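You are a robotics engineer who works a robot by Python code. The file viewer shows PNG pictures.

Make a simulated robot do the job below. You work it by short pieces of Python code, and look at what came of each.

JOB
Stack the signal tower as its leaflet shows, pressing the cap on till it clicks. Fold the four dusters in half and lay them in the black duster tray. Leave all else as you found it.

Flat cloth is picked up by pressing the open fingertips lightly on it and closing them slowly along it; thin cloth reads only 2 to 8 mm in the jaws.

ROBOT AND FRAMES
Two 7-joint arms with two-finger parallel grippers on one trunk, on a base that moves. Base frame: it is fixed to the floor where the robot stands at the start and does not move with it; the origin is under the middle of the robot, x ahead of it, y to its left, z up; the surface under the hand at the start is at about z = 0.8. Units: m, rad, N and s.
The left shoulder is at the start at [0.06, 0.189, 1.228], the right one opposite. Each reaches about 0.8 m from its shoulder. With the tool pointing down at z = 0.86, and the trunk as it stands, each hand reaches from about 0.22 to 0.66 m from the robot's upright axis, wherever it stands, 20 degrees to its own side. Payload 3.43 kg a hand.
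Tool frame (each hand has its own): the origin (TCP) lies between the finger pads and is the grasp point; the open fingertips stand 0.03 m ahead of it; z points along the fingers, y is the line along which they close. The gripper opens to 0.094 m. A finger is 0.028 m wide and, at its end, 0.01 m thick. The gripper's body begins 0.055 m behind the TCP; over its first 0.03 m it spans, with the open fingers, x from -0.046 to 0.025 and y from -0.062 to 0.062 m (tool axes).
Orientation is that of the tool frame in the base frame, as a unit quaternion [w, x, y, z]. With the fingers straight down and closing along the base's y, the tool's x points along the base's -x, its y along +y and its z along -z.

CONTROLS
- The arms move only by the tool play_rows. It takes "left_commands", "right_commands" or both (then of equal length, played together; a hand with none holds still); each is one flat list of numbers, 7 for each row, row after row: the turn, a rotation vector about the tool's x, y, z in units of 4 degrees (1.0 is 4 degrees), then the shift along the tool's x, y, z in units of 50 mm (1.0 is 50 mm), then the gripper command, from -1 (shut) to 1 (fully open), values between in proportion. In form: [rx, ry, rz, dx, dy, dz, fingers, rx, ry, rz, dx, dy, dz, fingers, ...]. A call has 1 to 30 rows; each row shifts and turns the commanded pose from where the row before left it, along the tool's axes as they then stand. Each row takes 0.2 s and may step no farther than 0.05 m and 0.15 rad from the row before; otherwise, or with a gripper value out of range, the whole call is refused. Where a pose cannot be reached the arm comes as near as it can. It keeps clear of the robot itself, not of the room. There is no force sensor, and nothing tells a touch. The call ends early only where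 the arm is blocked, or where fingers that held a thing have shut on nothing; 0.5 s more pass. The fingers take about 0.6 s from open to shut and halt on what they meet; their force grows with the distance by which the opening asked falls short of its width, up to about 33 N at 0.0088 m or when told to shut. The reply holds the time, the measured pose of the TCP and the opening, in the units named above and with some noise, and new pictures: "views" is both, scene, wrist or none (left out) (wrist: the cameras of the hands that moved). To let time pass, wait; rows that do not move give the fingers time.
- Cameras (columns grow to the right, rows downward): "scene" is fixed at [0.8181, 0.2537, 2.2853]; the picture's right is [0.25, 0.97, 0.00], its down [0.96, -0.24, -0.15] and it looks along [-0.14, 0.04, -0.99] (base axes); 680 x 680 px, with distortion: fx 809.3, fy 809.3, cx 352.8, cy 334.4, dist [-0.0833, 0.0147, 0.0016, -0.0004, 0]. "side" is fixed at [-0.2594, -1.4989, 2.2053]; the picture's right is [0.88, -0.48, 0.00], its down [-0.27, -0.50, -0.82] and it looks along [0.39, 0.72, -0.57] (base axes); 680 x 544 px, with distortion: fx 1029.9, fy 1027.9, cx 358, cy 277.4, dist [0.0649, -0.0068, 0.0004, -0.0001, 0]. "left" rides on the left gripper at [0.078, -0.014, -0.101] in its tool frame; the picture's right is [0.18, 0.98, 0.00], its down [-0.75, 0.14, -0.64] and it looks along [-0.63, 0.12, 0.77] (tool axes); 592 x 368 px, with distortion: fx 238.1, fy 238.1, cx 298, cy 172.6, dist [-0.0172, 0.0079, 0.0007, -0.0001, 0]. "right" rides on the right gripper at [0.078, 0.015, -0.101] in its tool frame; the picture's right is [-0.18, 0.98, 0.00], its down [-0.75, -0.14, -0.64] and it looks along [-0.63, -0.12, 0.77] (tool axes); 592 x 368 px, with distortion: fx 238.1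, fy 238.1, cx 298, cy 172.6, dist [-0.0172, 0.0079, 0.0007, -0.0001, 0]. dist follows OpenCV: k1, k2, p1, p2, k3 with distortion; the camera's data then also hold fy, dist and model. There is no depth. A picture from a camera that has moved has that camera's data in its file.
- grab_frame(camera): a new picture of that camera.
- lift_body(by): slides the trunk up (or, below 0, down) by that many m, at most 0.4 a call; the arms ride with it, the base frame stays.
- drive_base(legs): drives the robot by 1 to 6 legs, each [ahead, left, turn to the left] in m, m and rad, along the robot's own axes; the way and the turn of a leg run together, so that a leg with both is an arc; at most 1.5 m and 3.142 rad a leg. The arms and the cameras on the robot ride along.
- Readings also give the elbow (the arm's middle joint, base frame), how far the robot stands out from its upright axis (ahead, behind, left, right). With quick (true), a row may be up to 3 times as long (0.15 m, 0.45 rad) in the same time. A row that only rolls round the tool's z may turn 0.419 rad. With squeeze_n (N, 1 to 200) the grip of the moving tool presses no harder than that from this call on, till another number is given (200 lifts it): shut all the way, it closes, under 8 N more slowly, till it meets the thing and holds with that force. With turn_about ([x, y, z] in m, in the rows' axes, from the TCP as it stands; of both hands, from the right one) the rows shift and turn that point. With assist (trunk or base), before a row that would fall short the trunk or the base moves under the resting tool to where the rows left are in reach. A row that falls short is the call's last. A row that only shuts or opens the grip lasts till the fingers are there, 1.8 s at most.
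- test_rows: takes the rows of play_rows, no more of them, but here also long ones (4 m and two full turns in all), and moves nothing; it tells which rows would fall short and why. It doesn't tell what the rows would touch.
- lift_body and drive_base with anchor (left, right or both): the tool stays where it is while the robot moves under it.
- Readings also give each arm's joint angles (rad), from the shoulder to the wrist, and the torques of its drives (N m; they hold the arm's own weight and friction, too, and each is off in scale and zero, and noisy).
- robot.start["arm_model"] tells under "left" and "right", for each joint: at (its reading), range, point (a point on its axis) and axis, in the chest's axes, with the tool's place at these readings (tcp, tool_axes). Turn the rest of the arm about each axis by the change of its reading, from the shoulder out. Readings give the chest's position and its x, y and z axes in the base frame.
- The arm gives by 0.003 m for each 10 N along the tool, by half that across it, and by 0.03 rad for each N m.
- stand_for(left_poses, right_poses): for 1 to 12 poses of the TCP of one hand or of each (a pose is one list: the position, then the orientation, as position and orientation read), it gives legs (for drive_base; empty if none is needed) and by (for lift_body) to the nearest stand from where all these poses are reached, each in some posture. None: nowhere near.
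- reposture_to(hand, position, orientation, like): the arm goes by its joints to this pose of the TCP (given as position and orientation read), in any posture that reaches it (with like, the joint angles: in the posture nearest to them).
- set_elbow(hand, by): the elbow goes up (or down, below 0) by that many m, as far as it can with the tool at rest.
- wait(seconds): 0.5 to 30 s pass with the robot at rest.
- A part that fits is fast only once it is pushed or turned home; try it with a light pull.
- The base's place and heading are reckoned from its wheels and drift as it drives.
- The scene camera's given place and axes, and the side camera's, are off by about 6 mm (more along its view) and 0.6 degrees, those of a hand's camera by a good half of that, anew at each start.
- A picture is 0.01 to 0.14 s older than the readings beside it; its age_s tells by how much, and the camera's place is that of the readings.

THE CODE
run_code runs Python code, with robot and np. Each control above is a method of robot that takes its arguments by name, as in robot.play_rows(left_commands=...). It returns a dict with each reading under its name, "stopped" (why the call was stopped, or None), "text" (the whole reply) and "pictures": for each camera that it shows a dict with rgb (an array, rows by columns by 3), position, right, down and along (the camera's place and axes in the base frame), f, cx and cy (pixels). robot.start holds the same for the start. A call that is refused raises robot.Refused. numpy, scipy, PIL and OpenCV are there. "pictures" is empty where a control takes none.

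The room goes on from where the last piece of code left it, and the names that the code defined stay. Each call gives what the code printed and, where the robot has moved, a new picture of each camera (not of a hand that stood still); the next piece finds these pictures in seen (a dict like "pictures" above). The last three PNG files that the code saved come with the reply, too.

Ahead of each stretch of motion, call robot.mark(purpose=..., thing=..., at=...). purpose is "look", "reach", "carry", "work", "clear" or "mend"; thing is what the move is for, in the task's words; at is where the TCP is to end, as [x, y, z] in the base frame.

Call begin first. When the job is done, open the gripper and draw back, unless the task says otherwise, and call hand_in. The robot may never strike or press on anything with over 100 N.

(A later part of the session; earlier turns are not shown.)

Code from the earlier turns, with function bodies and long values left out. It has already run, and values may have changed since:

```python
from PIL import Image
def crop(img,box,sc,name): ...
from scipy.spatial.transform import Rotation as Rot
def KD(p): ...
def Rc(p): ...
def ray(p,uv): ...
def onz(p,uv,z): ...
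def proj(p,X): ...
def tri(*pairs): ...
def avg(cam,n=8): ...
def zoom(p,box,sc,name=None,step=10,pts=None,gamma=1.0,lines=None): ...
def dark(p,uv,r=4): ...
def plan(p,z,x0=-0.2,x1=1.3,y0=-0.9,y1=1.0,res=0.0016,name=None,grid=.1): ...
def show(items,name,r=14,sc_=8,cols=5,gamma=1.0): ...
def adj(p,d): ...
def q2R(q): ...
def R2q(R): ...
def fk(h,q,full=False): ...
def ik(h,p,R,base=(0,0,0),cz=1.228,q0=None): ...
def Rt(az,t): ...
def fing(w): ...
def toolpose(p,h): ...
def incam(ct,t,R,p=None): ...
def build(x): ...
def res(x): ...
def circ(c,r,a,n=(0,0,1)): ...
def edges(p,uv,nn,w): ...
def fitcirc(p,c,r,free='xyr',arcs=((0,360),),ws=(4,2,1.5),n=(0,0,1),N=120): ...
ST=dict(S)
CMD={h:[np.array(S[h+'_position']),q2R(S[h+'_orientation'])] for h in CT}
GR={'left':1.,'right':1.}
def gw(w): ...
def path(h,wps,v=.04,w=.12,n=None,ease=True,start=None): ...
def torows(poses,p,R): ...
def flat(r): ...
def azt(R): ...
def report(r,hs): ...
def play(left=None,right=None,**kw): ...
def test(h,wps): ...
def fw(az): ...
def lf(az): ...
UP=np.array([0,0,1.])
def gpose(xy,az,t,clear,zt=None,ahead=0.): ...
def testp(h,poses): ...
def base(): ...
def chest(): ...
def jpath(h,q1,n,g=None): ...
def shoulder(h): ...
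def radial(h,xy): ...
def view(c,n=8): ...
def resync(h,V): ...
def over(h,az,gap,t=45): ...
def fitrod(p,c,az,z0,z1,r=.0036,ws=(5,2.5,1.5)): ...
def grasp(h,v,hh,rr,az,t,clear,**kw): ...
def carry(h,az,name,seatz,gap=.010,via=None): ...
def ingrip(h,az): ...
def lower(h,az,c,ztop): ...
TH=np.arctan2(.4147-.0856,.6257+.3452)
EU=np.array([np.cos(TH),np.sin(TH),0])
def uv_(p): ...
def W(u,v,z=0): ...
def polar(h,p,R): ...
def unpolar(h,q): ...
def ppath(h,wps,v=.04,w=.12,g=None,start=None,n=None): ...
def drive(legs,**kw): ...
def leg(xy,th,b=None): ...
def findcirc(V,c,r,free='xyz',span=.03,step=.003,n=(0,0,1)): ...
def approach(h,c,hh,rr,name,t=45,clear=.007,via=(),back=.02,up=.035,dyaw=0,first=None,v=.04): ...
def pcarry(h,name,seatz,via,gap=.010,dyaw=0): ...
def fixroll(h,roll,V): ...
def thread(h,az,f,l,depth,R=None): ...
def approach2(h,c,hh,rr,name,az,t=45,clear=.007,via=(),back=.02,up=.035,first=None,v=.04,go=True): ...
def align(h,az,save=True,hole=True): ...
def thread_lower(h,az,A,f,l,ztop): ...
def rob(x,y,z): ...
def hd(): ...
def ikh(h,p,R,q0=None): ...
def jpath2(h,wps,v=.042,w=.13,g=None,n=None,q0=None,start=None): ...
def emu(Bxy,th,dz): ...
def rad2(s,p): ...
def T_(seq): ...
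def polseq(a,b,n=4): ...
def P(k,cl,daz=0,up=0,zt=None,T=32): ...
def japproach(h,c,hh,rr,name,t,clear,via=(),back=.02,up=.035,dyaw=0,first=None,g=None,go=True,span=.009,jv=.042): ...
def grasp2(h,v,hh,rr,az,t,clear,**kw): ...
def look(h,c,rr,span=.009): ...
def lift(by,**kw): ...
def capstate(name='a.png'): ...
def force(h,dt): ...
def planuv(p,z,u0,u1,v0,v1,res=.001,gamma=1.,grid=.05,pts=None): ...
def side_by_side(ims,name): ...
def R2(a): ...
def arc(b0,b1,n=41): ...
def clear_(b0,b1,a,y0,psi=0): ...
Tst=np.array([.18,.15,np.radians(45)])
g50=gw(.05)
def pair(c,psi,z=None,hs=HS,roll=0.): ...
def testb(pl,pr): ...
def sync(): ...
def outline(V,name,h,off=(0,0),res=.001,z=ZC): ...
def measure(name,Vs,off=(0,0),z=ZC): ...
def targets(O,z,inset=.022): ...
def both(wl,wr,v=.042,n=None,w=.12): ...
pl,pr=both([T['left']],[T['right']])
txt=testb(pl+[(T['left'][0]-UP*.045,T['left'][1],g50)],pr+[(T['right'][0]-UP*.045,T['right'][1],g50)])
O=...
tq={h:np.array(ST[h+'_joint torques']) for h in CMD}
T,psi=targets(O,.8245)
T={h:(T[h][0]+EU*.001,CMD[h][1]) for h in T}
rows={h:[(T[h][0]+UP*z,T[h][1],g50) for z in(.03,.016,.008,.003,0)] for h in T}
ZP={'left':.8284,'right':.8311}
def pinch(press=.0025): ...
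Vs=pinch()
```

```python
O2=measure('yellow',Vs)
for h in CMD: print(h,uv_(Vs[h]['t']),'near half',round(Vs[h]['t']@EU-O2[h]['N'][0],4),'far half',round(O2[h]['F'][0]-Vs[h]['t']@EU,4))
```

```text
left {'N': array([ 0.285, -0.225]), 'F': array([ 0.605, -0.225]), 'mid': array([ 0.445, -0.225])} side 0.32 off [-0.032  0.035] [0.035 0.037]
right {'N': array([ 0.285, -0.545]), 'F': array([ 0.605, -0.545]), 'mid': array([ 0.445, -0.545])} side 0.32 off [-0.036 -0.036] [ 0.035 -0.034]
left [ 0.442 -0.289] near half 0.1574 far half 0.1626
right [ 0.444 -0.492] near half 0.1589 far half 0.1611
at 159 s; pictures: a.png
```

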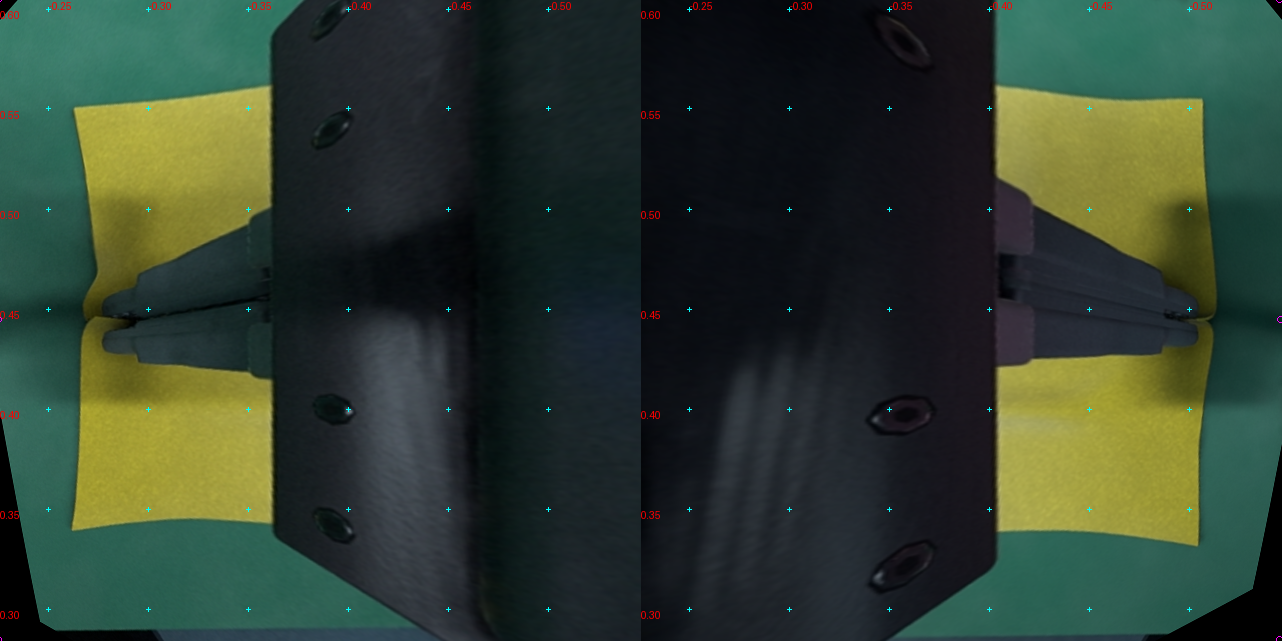

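```python
def cur_pair():
    c=(CMD['left'][0]+CMD['right'][0])/2; d=CMD['left'][0]-CMD['right'][0]
    return c,np.degrees(np.arctan2(-d[0],d[1]))
def rigid(wps,v=.035,w=.12,n=None,g=None):
    "move both hands as one body; wps = (centre, psi[, roll about their line])"
    c0,psi0=cur_pair(); F=lambda psi,ro:Rot.from_euler('z',psi,degrees=True).as_matrix()@Rot.from_euler('y',ro,degrees=True).as_matrix()
    F0=F(psi0,ROLL[0]); loc={h:(F0.T@(CMD[h][0]-c0),F0.T@CMD[h][1]) for h in CMD}
    W_=[(np.array(q[0],float),F(q[1],q[2] if len(q)>2 else ROLL[0])) for q in wps]
    while True:
        ps=path('left',W_,v=v,w=w,n=n,start=(c0,F0,0.))
        out={h:[(p+R@loc[h][0],R@loc[h][1],GR[h] if g is None else g) for p,R,_ in ps] for h in CMD}
        if all(np.linalg.norm(np.diff([CMD[h][0]]+[o[0] for o in out[h]],axis=0),axis=1).max()<.0495 for h in CMD): return out
        n=len(ps)+1
ROLL=[0.]
c0,psi0=cur_pair(); cc_=rob(.50,-.05,1.03)
out=rigid([(c0+UP*.095,psi0),(cc_,hd())],v=.03)
txt=testb(out['left'],out['right']); print(txt,len(out['left']))
if txt.startswith('every'):
    play(**out); Vs={h:view(h,4) for h in CMD}
    side_by_side([zoom(Vs[h],(150,0,450,230),2.5,None,20,gamma=.7) for h in('left','right')],'a.png')
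    zoom(view('side'),(380,220,580,420),4,'b.png',20,gamma=.7)
```

```text
every row is in reach 10
left at [ 0.6453 -0.1146  1.0278] err mm [ 0.6  0.9 -0.8] az,t,roll [-69.8   -0.09  -0.48] rot err [-0.002  0.008 -0.005] w 0.0022 q [-0.295, 0.803, 0.424, 1.302, 0.0, 0.618, -1.286] tq [0.53, -12.25, -7.54, -5.48, -0.07, 0.04, 0.06]
right at [ 0.7175 -0.3076  1.0327] err mm [ 0.2 -2.6  1.4] az,t,roll [110.36   0.17  -0.44] rot err [ 0.005 -0.006 -0.003] w 0.0022 q [-0.087, 0.829, 0.241, 1.557, 0.005, 0.503, -1.48] tq [0.41, -14.45, -9.65, -2.91, -0.05, -0.19, -0.11]
t 161.9 stopped None chest [0.2002, -0.3433, 1.3045] base [0.1962, -0.3425, 0.366]
at 163 s; pictures: scene, right, left, side, a.png, b.png
```

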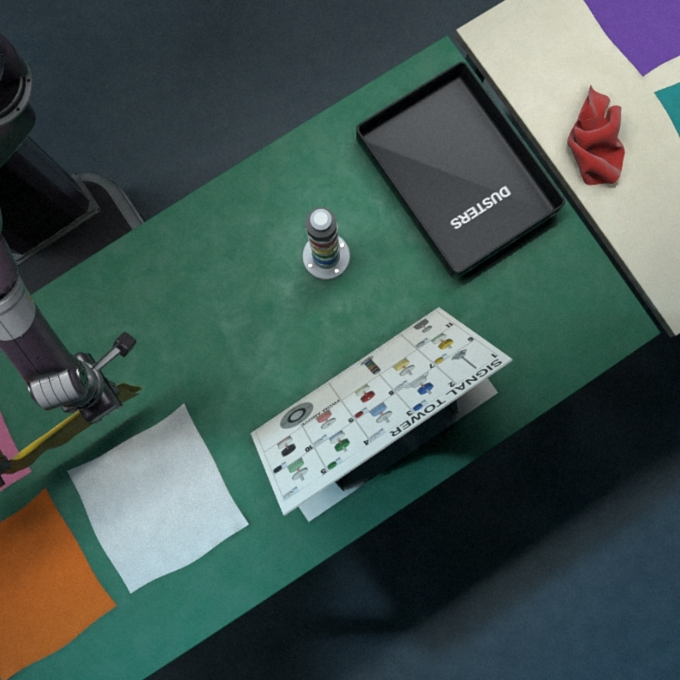

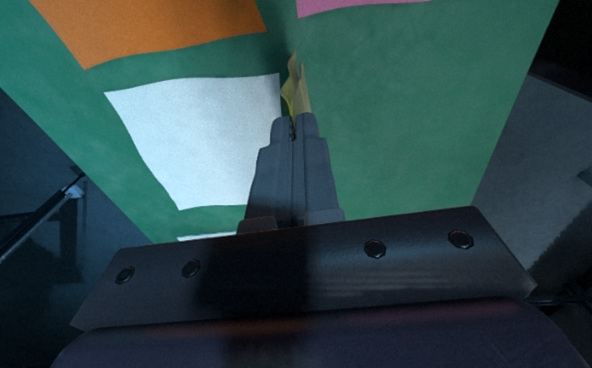

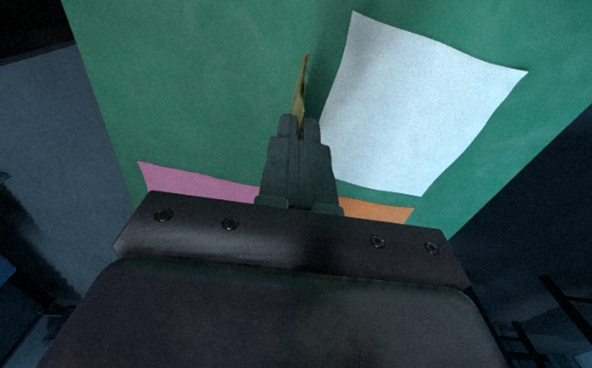

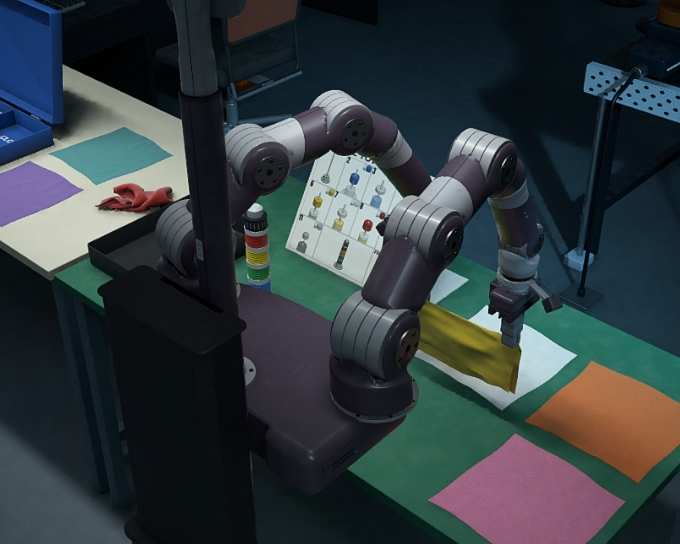

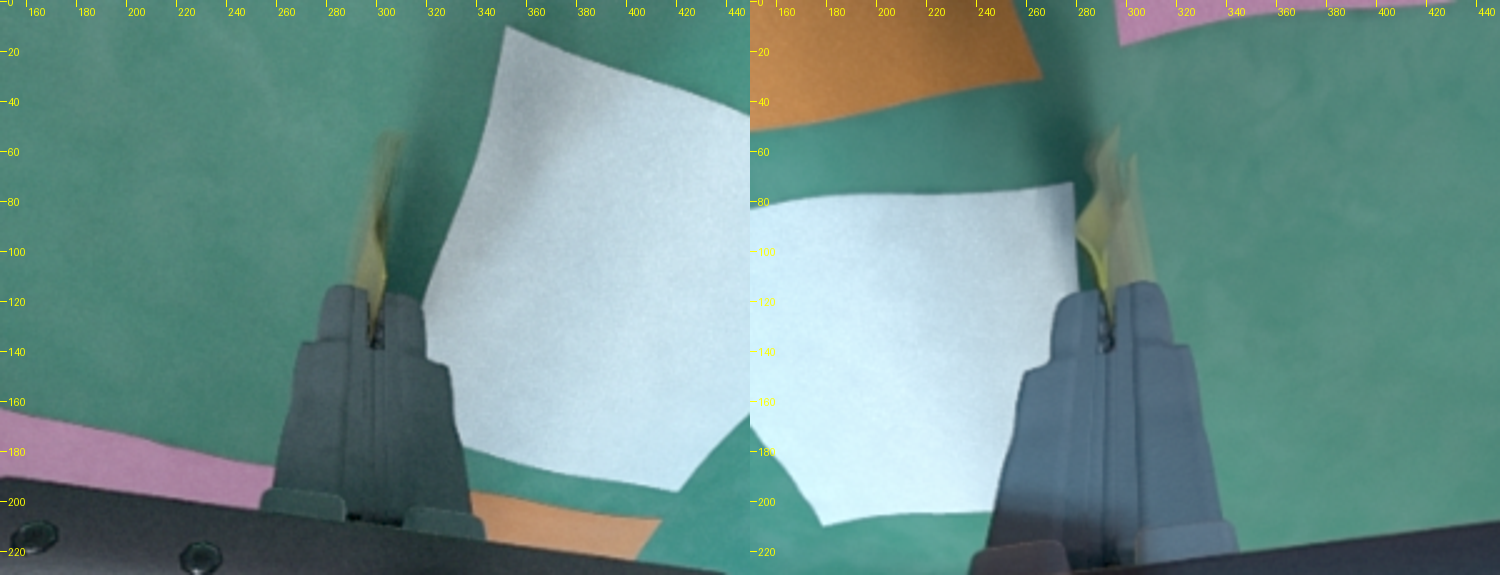

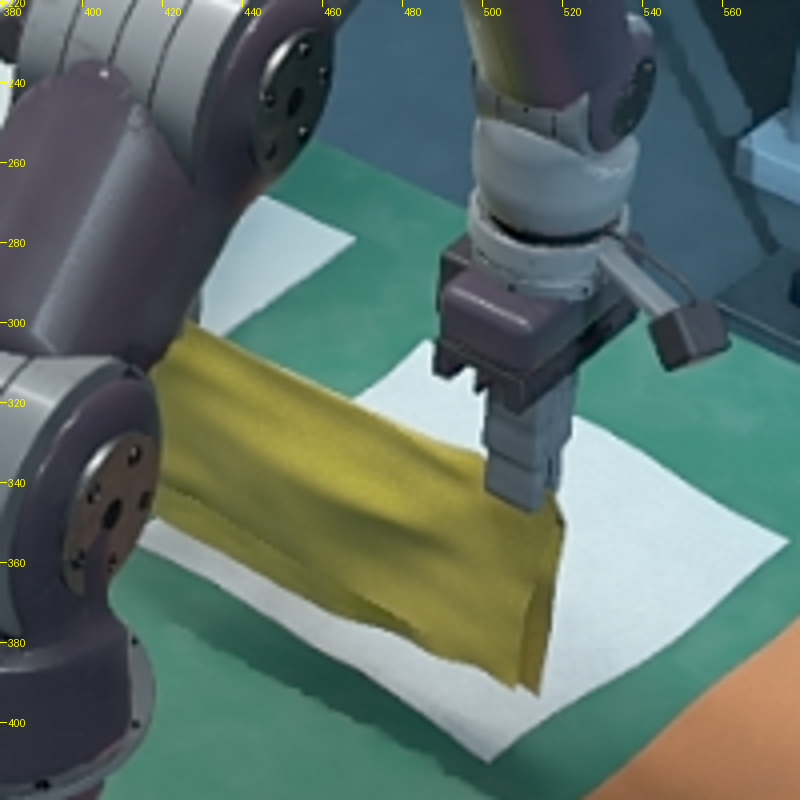

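```python
def buv(): b=base(); return np.r_[uv_(np.r_[b[:2],0]),b[2]-TH]
def goto(uvth):
    l=leg(W(*uvth[:2]),TH+uvth[2]); l[2]/=1.06; return drive([l])
print(buv(),clear_(buv(),Tst,.50,-.05))
cl,_=clear_(buv(),Tst,.50,-.05)
if cl[0]>.04 and cl[1]>.04:
    robot.mark(purpose='carry',thing='yellow duster',at=list(W(.62,.36,.84)))
    goto(Tst); print(buv()); Vs=sync()
    for h in CMD: print(h,uv_(Vs[h]['t']),Vs[h]['t'][2],azt(Vs[h]['R']))
    side_by_side([planuv(Vs[h],.853,.32,.74,.24,.60,res=.0006,gamma=.5) for h in('left','right')],'a.png')
```

```text
[ 0.076  -0.387   0.0392] (array([0.047, 0.069, 0.106]), array([0.569, 0.468]))
left at [0.3018 0.6735 1.0275] err mm [-2.3  2.1 -1.1] az,t,roll [-26.35  -0.31  -0.19] rot err [-0.001  0.006  0.007] w 0.0022 q [-0.297, 0.799, 0.428, 1.307, -0.009, 0.609, -1.272] tq [0.15, -12.29, -7.67, -5.67, -0.12, 0.07, 0.13]
right at [0.4863 0.5815 1.0326] err mm [0.2 0.  1.3] az,t,roll [153.29   0.24  -0.53] rot err [ 0.01  -0.     0.001] w 0.0022 q [-0.087, 0.829, 0.241, 1.557, 0.005, 0.501, -1.48] tq [0.48, -14.18, -9.7, -3.25, -0.05, -0.19, -0.11]
t 167.2 stopped None chest [0.1327, 0.2027, 1.3045] base [0.1288, 0.2003, 1.112]
[0.186  0.148  0.7852]
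left [0.503 0.54 ] 1.0280589994677432 (-26.41, -0.24, -0.27)
right [0.647 0.396] 1.0323034189425624 (153.31, 0.28, -0.42)
at 169 s; pictures: scene, right, left, side, a.png
```

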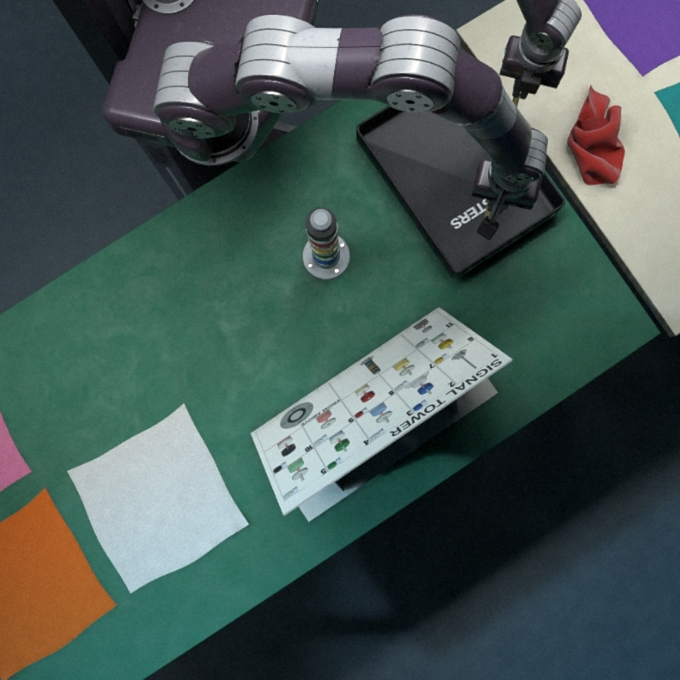

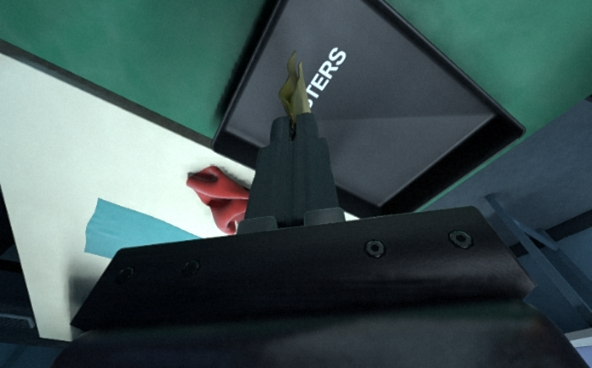

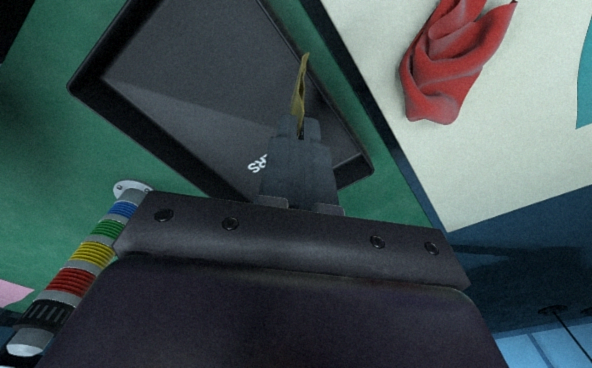

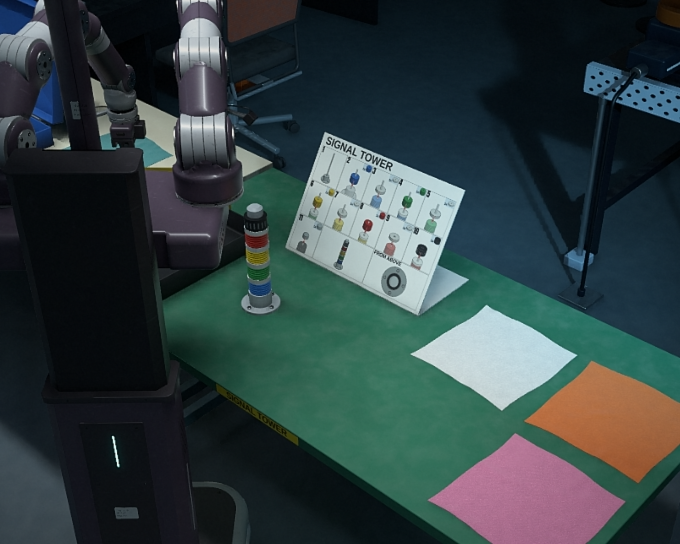

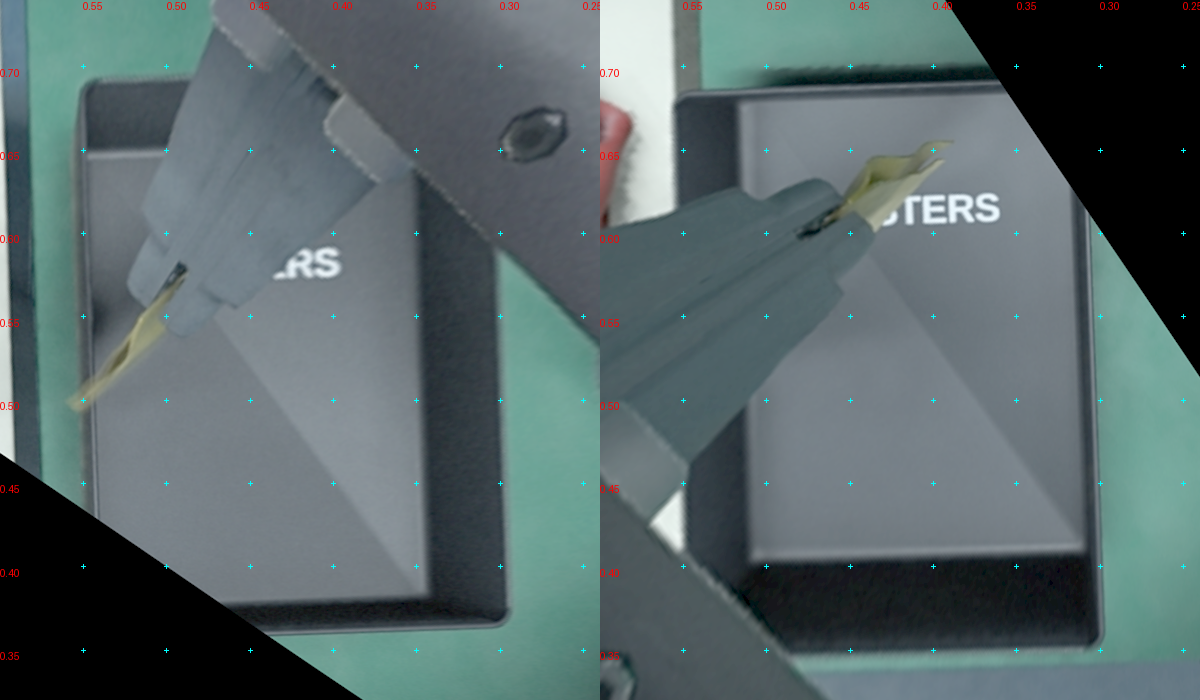

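```python
def tilt_true(h,pitch,roll):
    az=azt(CMD[h][1])[0]; CMD[h][1]=Rot.from_rotvec(fw(az)*np.radians(roll)).as_matrix()@Rt(az,pitch)
TC=W(.524,.425); tpsi=np.degrees(TH)+91.7
def tp(d,z): return (TC+fw(tpsi)*d+UP*z,tpsi)   # d: to the left of the tray's middle
out=rigid([tp(.075,1.015),tp(.082,.955)],v=.03,w=.11)
keep={h:CMD[h][1].copy() for h in CMD}
tilt_true('left',-.12,-.3); tilt_true('right',.27,-.37)
fin=[(a[0]-fw(tpsi)*.13-UP*.118,a[1],-1.) for a in(out['left'][-1],out['right'][-1])]
txt=testb(out['left']+[fin[0]],out['right']+[fin[1]]); print(txt,len(out['left']))
if txt.startswith('every'):
    play(**out); Vs={h:view(h,3) for h in CMD}
else:
    for h in CMD: CMD[h][1]=keep[h]
```

```text
every row is in reach 11
left at [0.2339 0.6124 0.9522] err mm [-2.   0.3 -0.7] az,t,roll [20.15  0.11 -0.02] rot err [ 0.    -0.002 -0.003] w 0.0022 q [-0.272, 0.75, 0.651, 1.508, 0.002, 0.229, -0.49] tq [0.37, -9.84, -6.57, -3.75, 0.15, 0.21, 0.05]
right at [0.427  0.6821 0.9577] err mm [ 0.5 -1.   0.6] az,t,roll [-159.96   -0.25   -0.07] rot err [ 0.003 -0.004 -0.   ] w 0.0022 q [-0.265, 1.281, 0.108, 1.035, -0.003, 0.712, -2.11] tq [0.7, -16.25, -11.55, -4.29, 0.0, -0.04, -0.11]
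t 171.6 stopped None chest [0.1322, 0.2022, 1.3046] base [0.1288, 0.2003, 1.112]
at 172 s; pictures: scene, right, left, side
```

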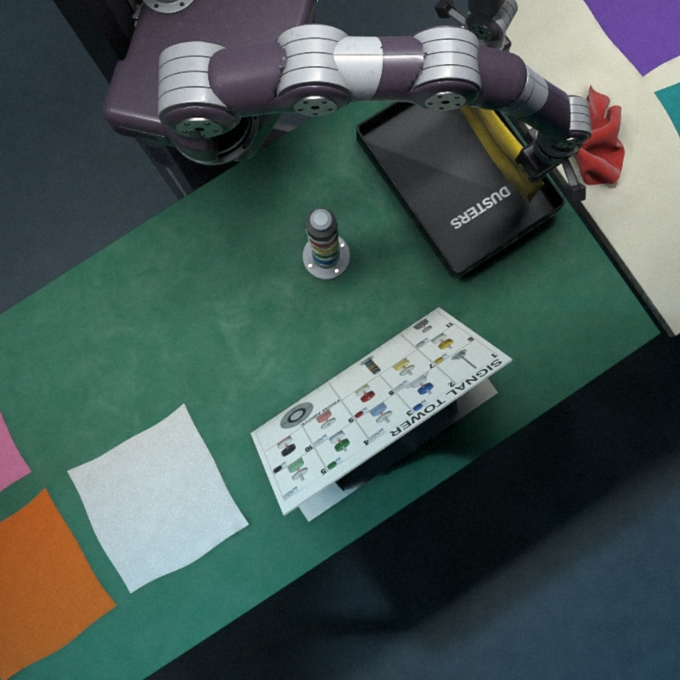

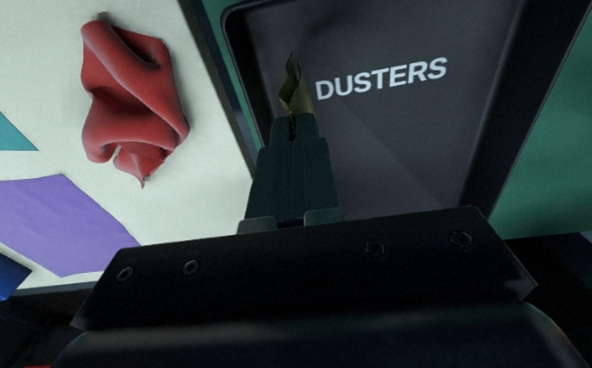

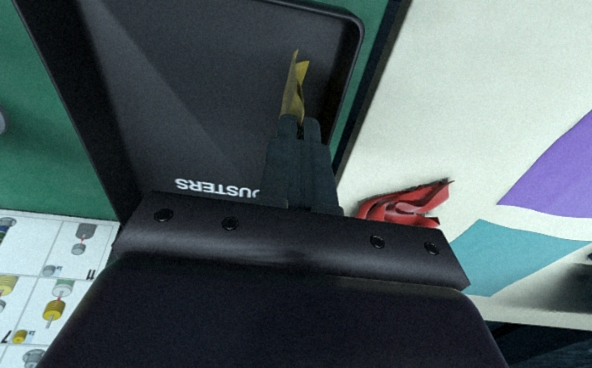

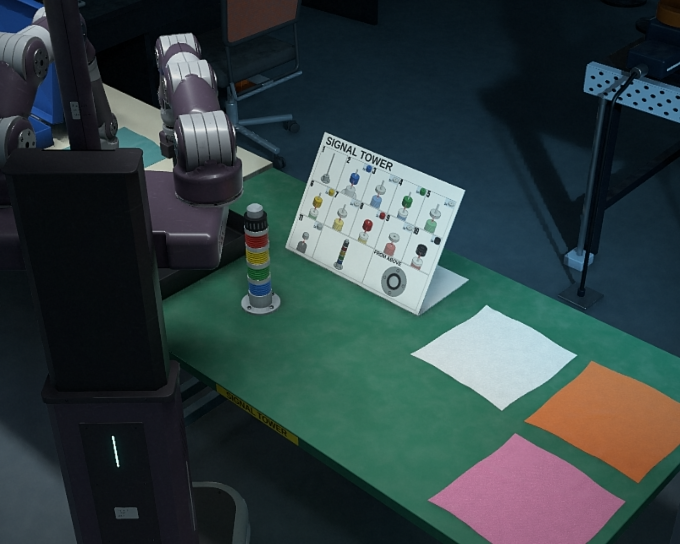

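```python
ZF=.8315
out=rigid([tp(.066,ZF+.106),tp(.038,ZF+.084),tp(0,ZF+.05),tp(-.03,ZF+.022),tp(-.042,ZF+.010)],v=.018)
txt=testb(out['left'],out['right']); print(txt,len(out['left']))
def shots(box=(120,0,480,230),g=.6):
    Vs={h:view(h,3) for h in CMD}; side_by_side([zoom(Vs[h],box,2,None,20,gamma=g) for h in('left','right')],'a.png'); return Vs
if txt.startswith('every'):
    play(**out); Vs=shots()
```

```text
every row is in reach 11
left at [0.2777 0.4971 0.8386] err mm [-1.5  1.2 -0.8] az,t,roll [20.15  0.11 -0.02] rot err [ 0.    -0.002 -0.003] w 0.0022 q [-0.611, 1.033, 0.763, 1.307, -0.007, 0.035, -0.145] tq [0.37, -9.18, -4.53, -1.55, 0.15, 0.26, 0.01]
right at [0.4712 0.5662 0.8442] err mm [ 1.4 -0.7  0.6] az,t,roll [-159.96   -0.15   -0.21] rot err [ 0.004 -0.001 -0.   ] w 0.0022 q [-0.11, 1.299, 0.332, 1.227, -0.002, 0.278, -2.267] tq [0.24, -13.63, -8.15, -2.47, -0.02, -0.01, -0.08]
t 175.2 stopped None chest [0.1329, 0.2017, 1.3012] base [0.1288, 0.2003, 1.112]
at 175 s; pictures: scene, right, left, side, a.png
```

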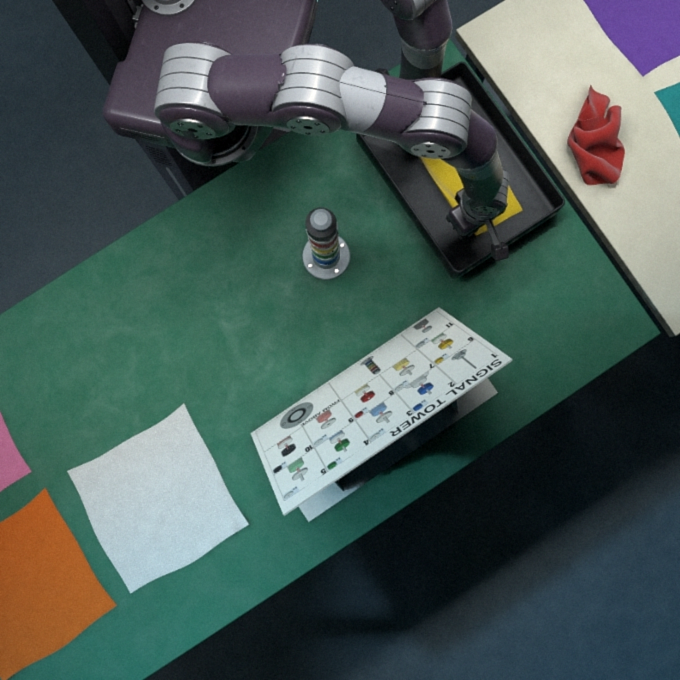

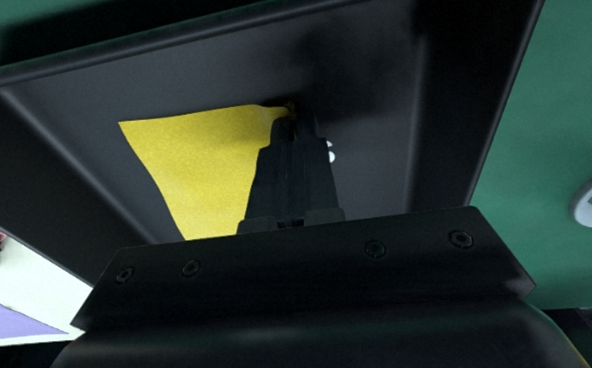

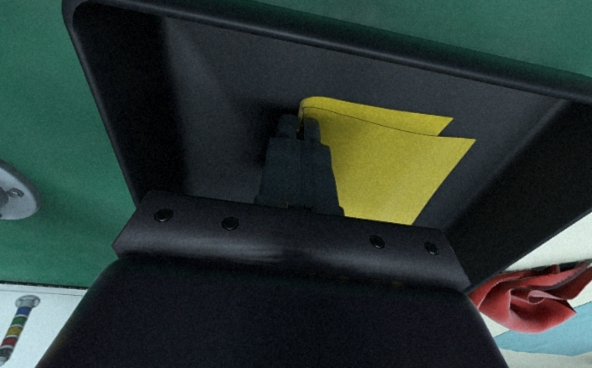

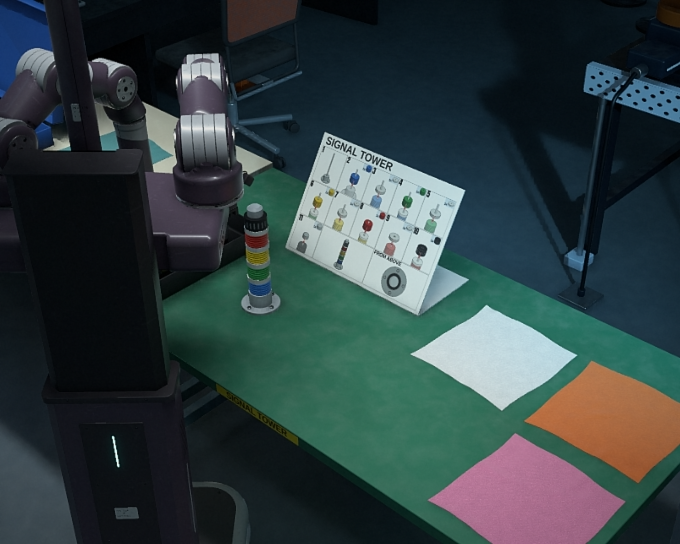

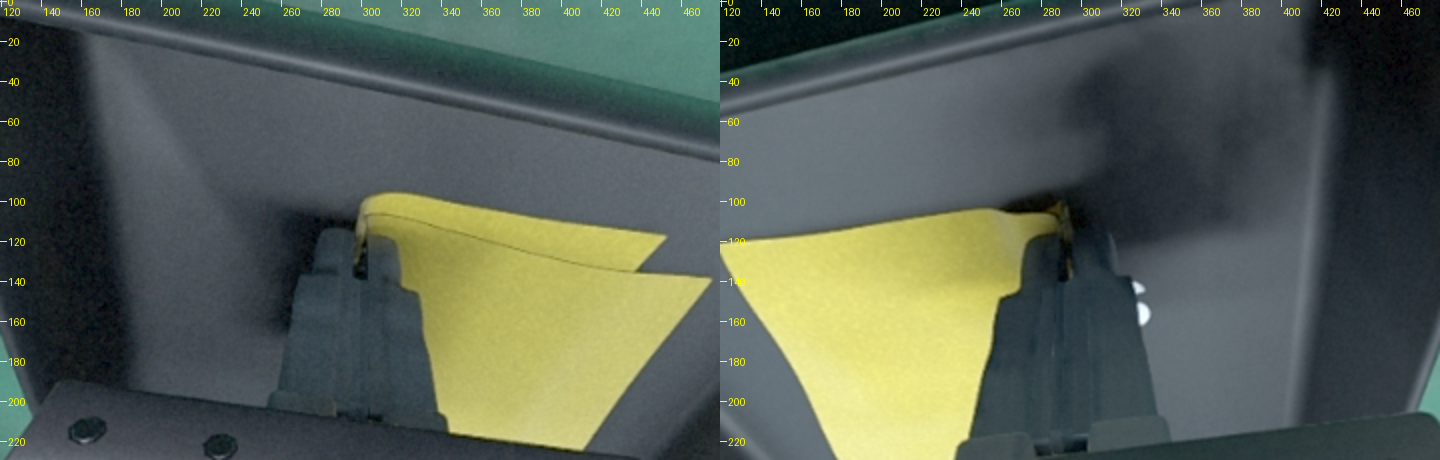

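```python
def release(zf):
    c0,psi0=cur_pair(); f=-fw(tpsi); rows={h:[] for h in CMD}
    for d,z,w in [(.003,0,.028),(.008,0,.028),(.013,.002,.028),(.019,.008,.028),(.024,.022,.028),(.024,.05,.03),(.02,.085,.035),(.016,.11,.04)]:
        for h in CMD: rows[h].append((CMD[h][0]+f*d+UP*z,CMD[h][1],gw(w)))
    return rows
rows=release(ZF); txt=testb(rows['left'],rows['right']); print(txt)
if txt.startswith('every'):
    robot.mark(purpose='clear',thing='yellow duster',at=list(rows['right'][-1][0]))
    play(**rows); Vs={h:view(h,4) for h in CMD}
    side_by_side([planuv(Vs[h],.802,.34,.72,.28,.58,res=.0005,gamma=.6) for h in('left','right')],'a.png')
```

```text
every row is in reach
left at [0.283  0.4818 0.9478] err mm [-1.7  0.9 -1.6] az,t,roll [20.28  0.02  0.11] rot err [ 0.002  0.    -0.001] w 0.0399 q [-0.66, 0.654, 0.761, 1.6, -0.014, 0.122, -0.086] tq [0.32, -9.23, -6.24, -3.02, -0.03, 0.08, 0.07]
right at [0.4762 0.5507 0.9535] err mm [ 0.8 -1.2 -0.1] az,t,roll [-159.96   -0.02   -0.11] rot err [ 0.002  0.    -0.   ] w 0.0398 q [-0.084, 0.925, 0.377, 1.522, 0.003, 0.314, -2.297] tq [0.84, -13.41, -9.26, -2.82, 0.17, -0.16, -0.06]
t 177.3 stopped None chest [0.1327, 0.2014, 1.3011] base [0.1288, 0.2003, 1.112]
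at 177 s; pictures: scene, right, left, side, a.png
```

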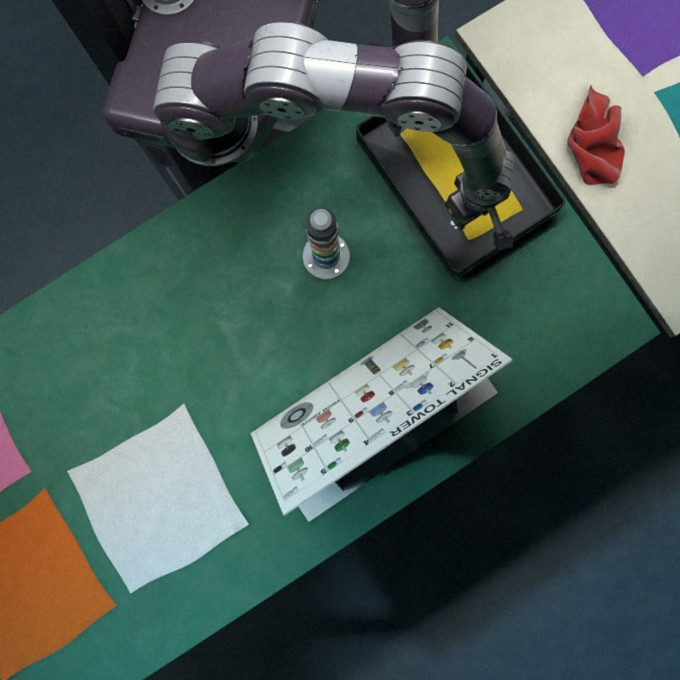

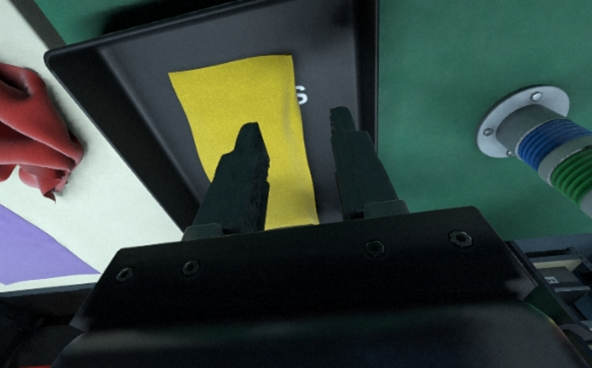

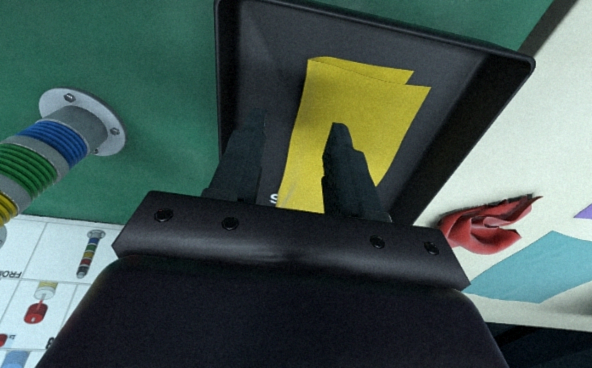

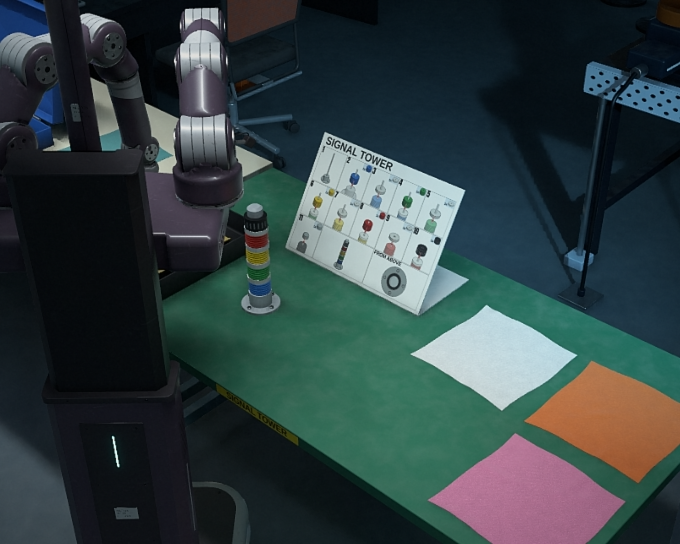

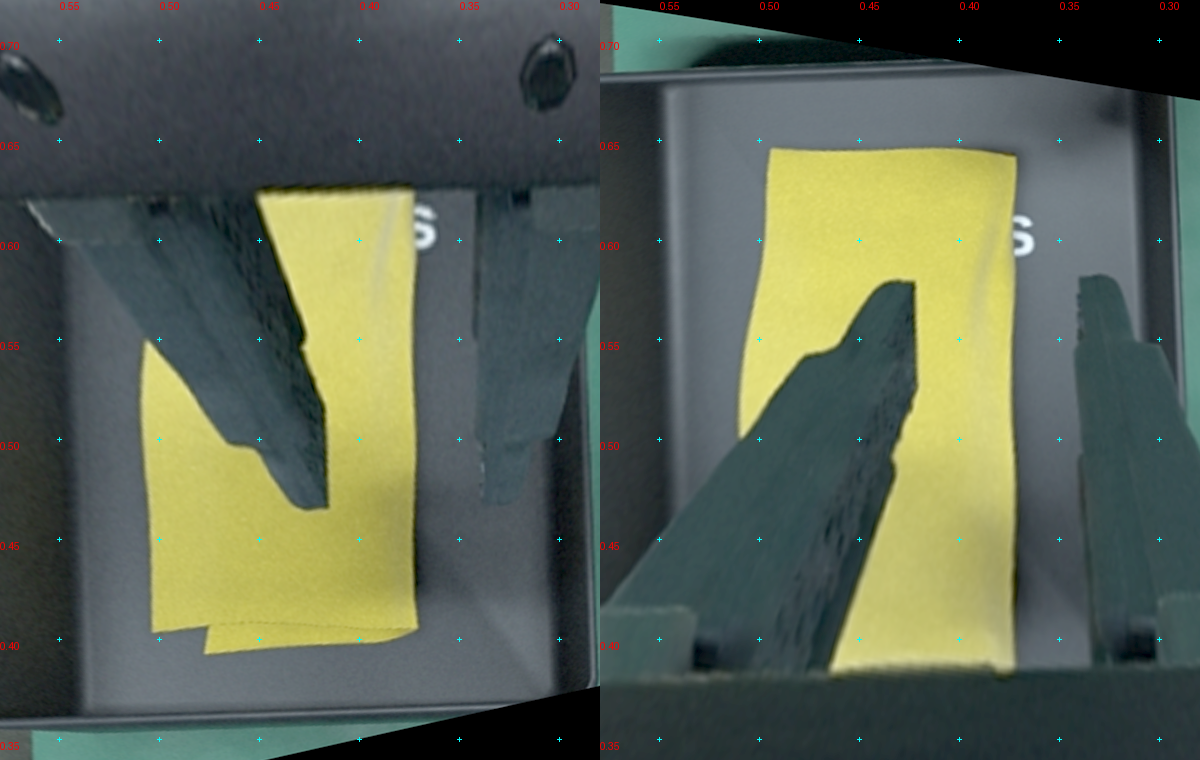

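```python
Vs={h:view(h,24) for h in CMD}; s1=view('scene',24)
def enh(im,lo,hi):
    a=np.array(im).astype(float)[...,:2].mean(2); return Image.fromarray(np.clip((a-lo)/(hi-lo)*255,0,255).astype(np.uint8)).convert('RGB')
ims=[planuv(Vs[h],.802,.38,.67,.35,.53,res=.00035) for h in('left','right')]+[planuv(s1,.802,.39,.68,.34,.52,res=.00035)]
o=[]
for im in ims:
    a=np.array(im).astype(float); m=(a[...,0]-a[...,2])>60; g=a[...,:2].mean(2)[m]; o.append(enh(im,np.percentile(g,3)-5,np.percentile(g,99.5)+5))
side_by_side(o,'a.png')
print(uv_(onz(dict(Vs['left']),(467,139),.802)))
```

```text
[0.452 0.583]
at 177 s; pictures: a.png
```

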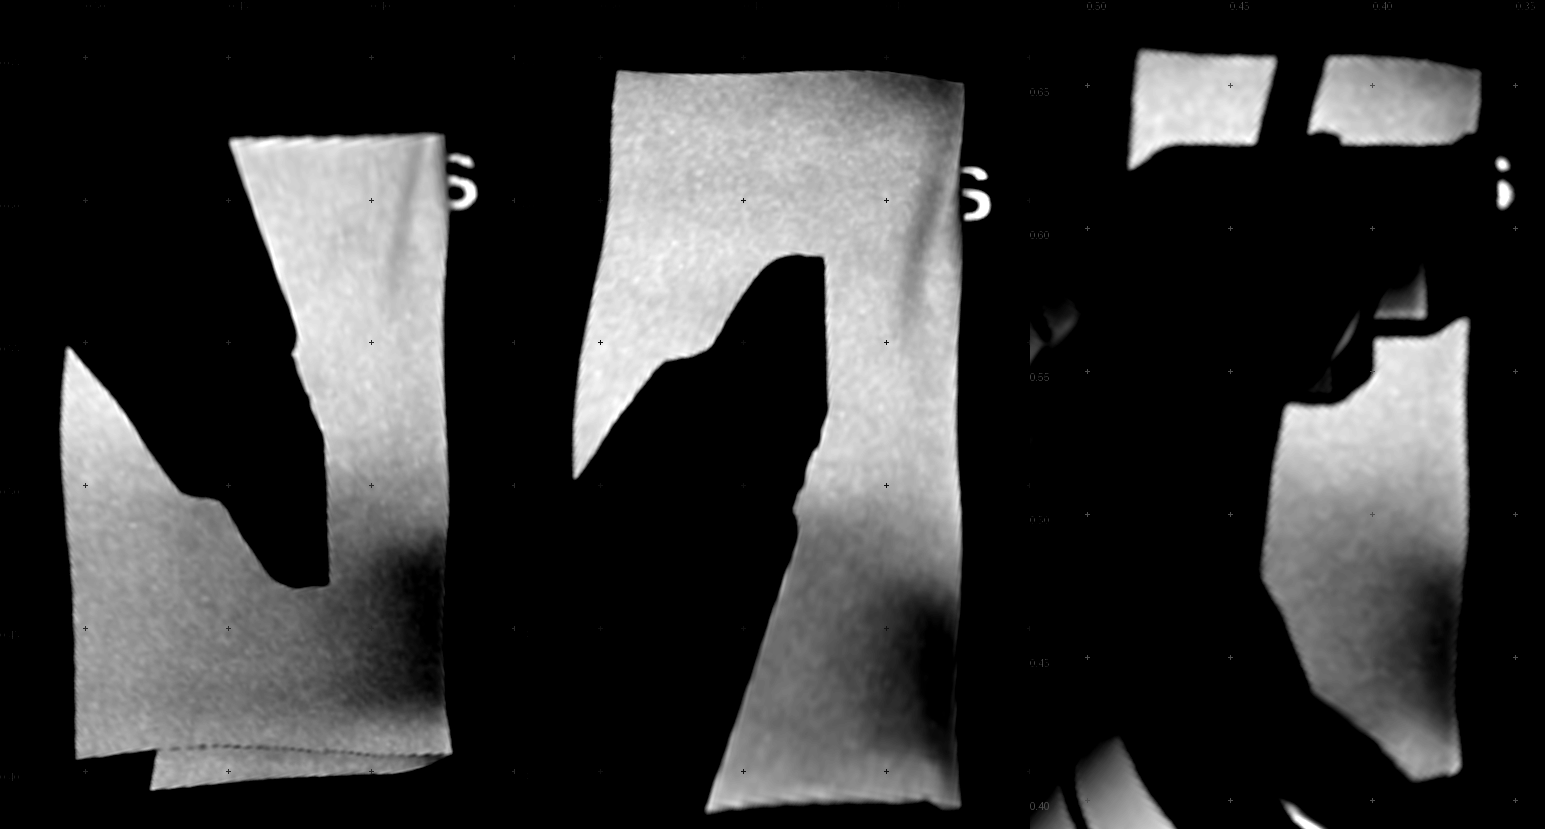

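```python
def travel(a,y0,stand,name,uvc):
    out=rigid([(cur_pair()[0]+UP*.05,cur_pair()[1]),(rob(a,y0,1.115),hd())],v=.042,w=.135,g=g50)
    txt=testb(out['left'],out['right']); print(txt,len(out['left']))
    if not txt.startswith('every'): return None
    robot.mark(purpose='reach',thing=name+' duster',at=list(W(*uvc,.83)))
    play(**out); goto(stand); print(buv()); return sync()
Vs=travel(.49,0,(.255,-.385,0),'white',(.745,-.385))
if Vs: O=measure('white',Vs)
```

```text
every row is in reach 9
left at [0.253  0.6845 1.1131] err mm [-1.6 -0.2  0.2] az,t,roll [-26.71  -0.08   0.33] rot err [ 0.006 -0.001 -0.006] w 0.0498 q [-0.195, 0.541, 0.443, 1.457, -0.003, 0.693, -1.381] tq [-0.22, -10.16, -7.84, -7.03, -0.04, -0.06, 0.06]
right at [0.4367 0.5924 1.1174] err mm [-0.3 -2.2  0.3] az,t,roll [153.18  -0.17  -0.28] rot err [ 0.003 -0.005 -0.003] w 0.0497 q [-0.208, 0.625, 0.248, 1.592, -0.009, 0.67, -1.346] tq [0.51, -11.9, -10.02, -4.27, 0.1, -0.07, -0.1]
t 179.7 stopped None chest [0.1322, 0.2016, 1.3085] base [0.1288, 0.2003, 1.112]
left at [ 0.7992 -0.0223  1.1125] err mm [-0.8 -0.4 -0.4] az,t,roll [-71.04  -0.2    0.28] rot err [ 0.005 -0.003 -0.004] w 0.0498 q [-0.195, 0.541, 0.443, 1.459, -0.005, 0.691, -1.379] tq [0.2, -10.18, -7.95, -6.94, -0.03, 0.1, 0.05]
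right at [ 0.8666 -0.2167  1.1171] err mm [-0.7 -2.8 -0. ] az,t,roll [108.96  -0.03  -0.16] rot err [ 0.    -0.003  0.001] w 0.0497 q [-0.204, 0.628, 0.246, 1.587, -0.002, 0.675, -1.358] tq [0.06, -12.35, -9.94, -4.42, 0.14, -0.02, -0.09]
t 183.3 stopped None chest [0.3749, -0.2824, 1.3083] base [0.3712, -0.2799, 0.337]
[ 0.262  -0.384   0.0102]
left {'N': array([ 0.6373, -0.254 ]), 'F': array([ 0.8883, -0.267 ]), 'mid': array([ 0.7628, -0.261 ])} side 0.2513 off [ 0.013 -0.002] [0.011 0.   ]
right {'N': array([ 0.6242, -0.492 ]), 'F': array([ 0.8732, -0.503 ]), 'mid': array([ 0.7488, -0.504 ])} side 0.2492 off [0.01 0.01] [0.009 0.014]
at 183 s; pictures: scene, right, left, side, a.png
```

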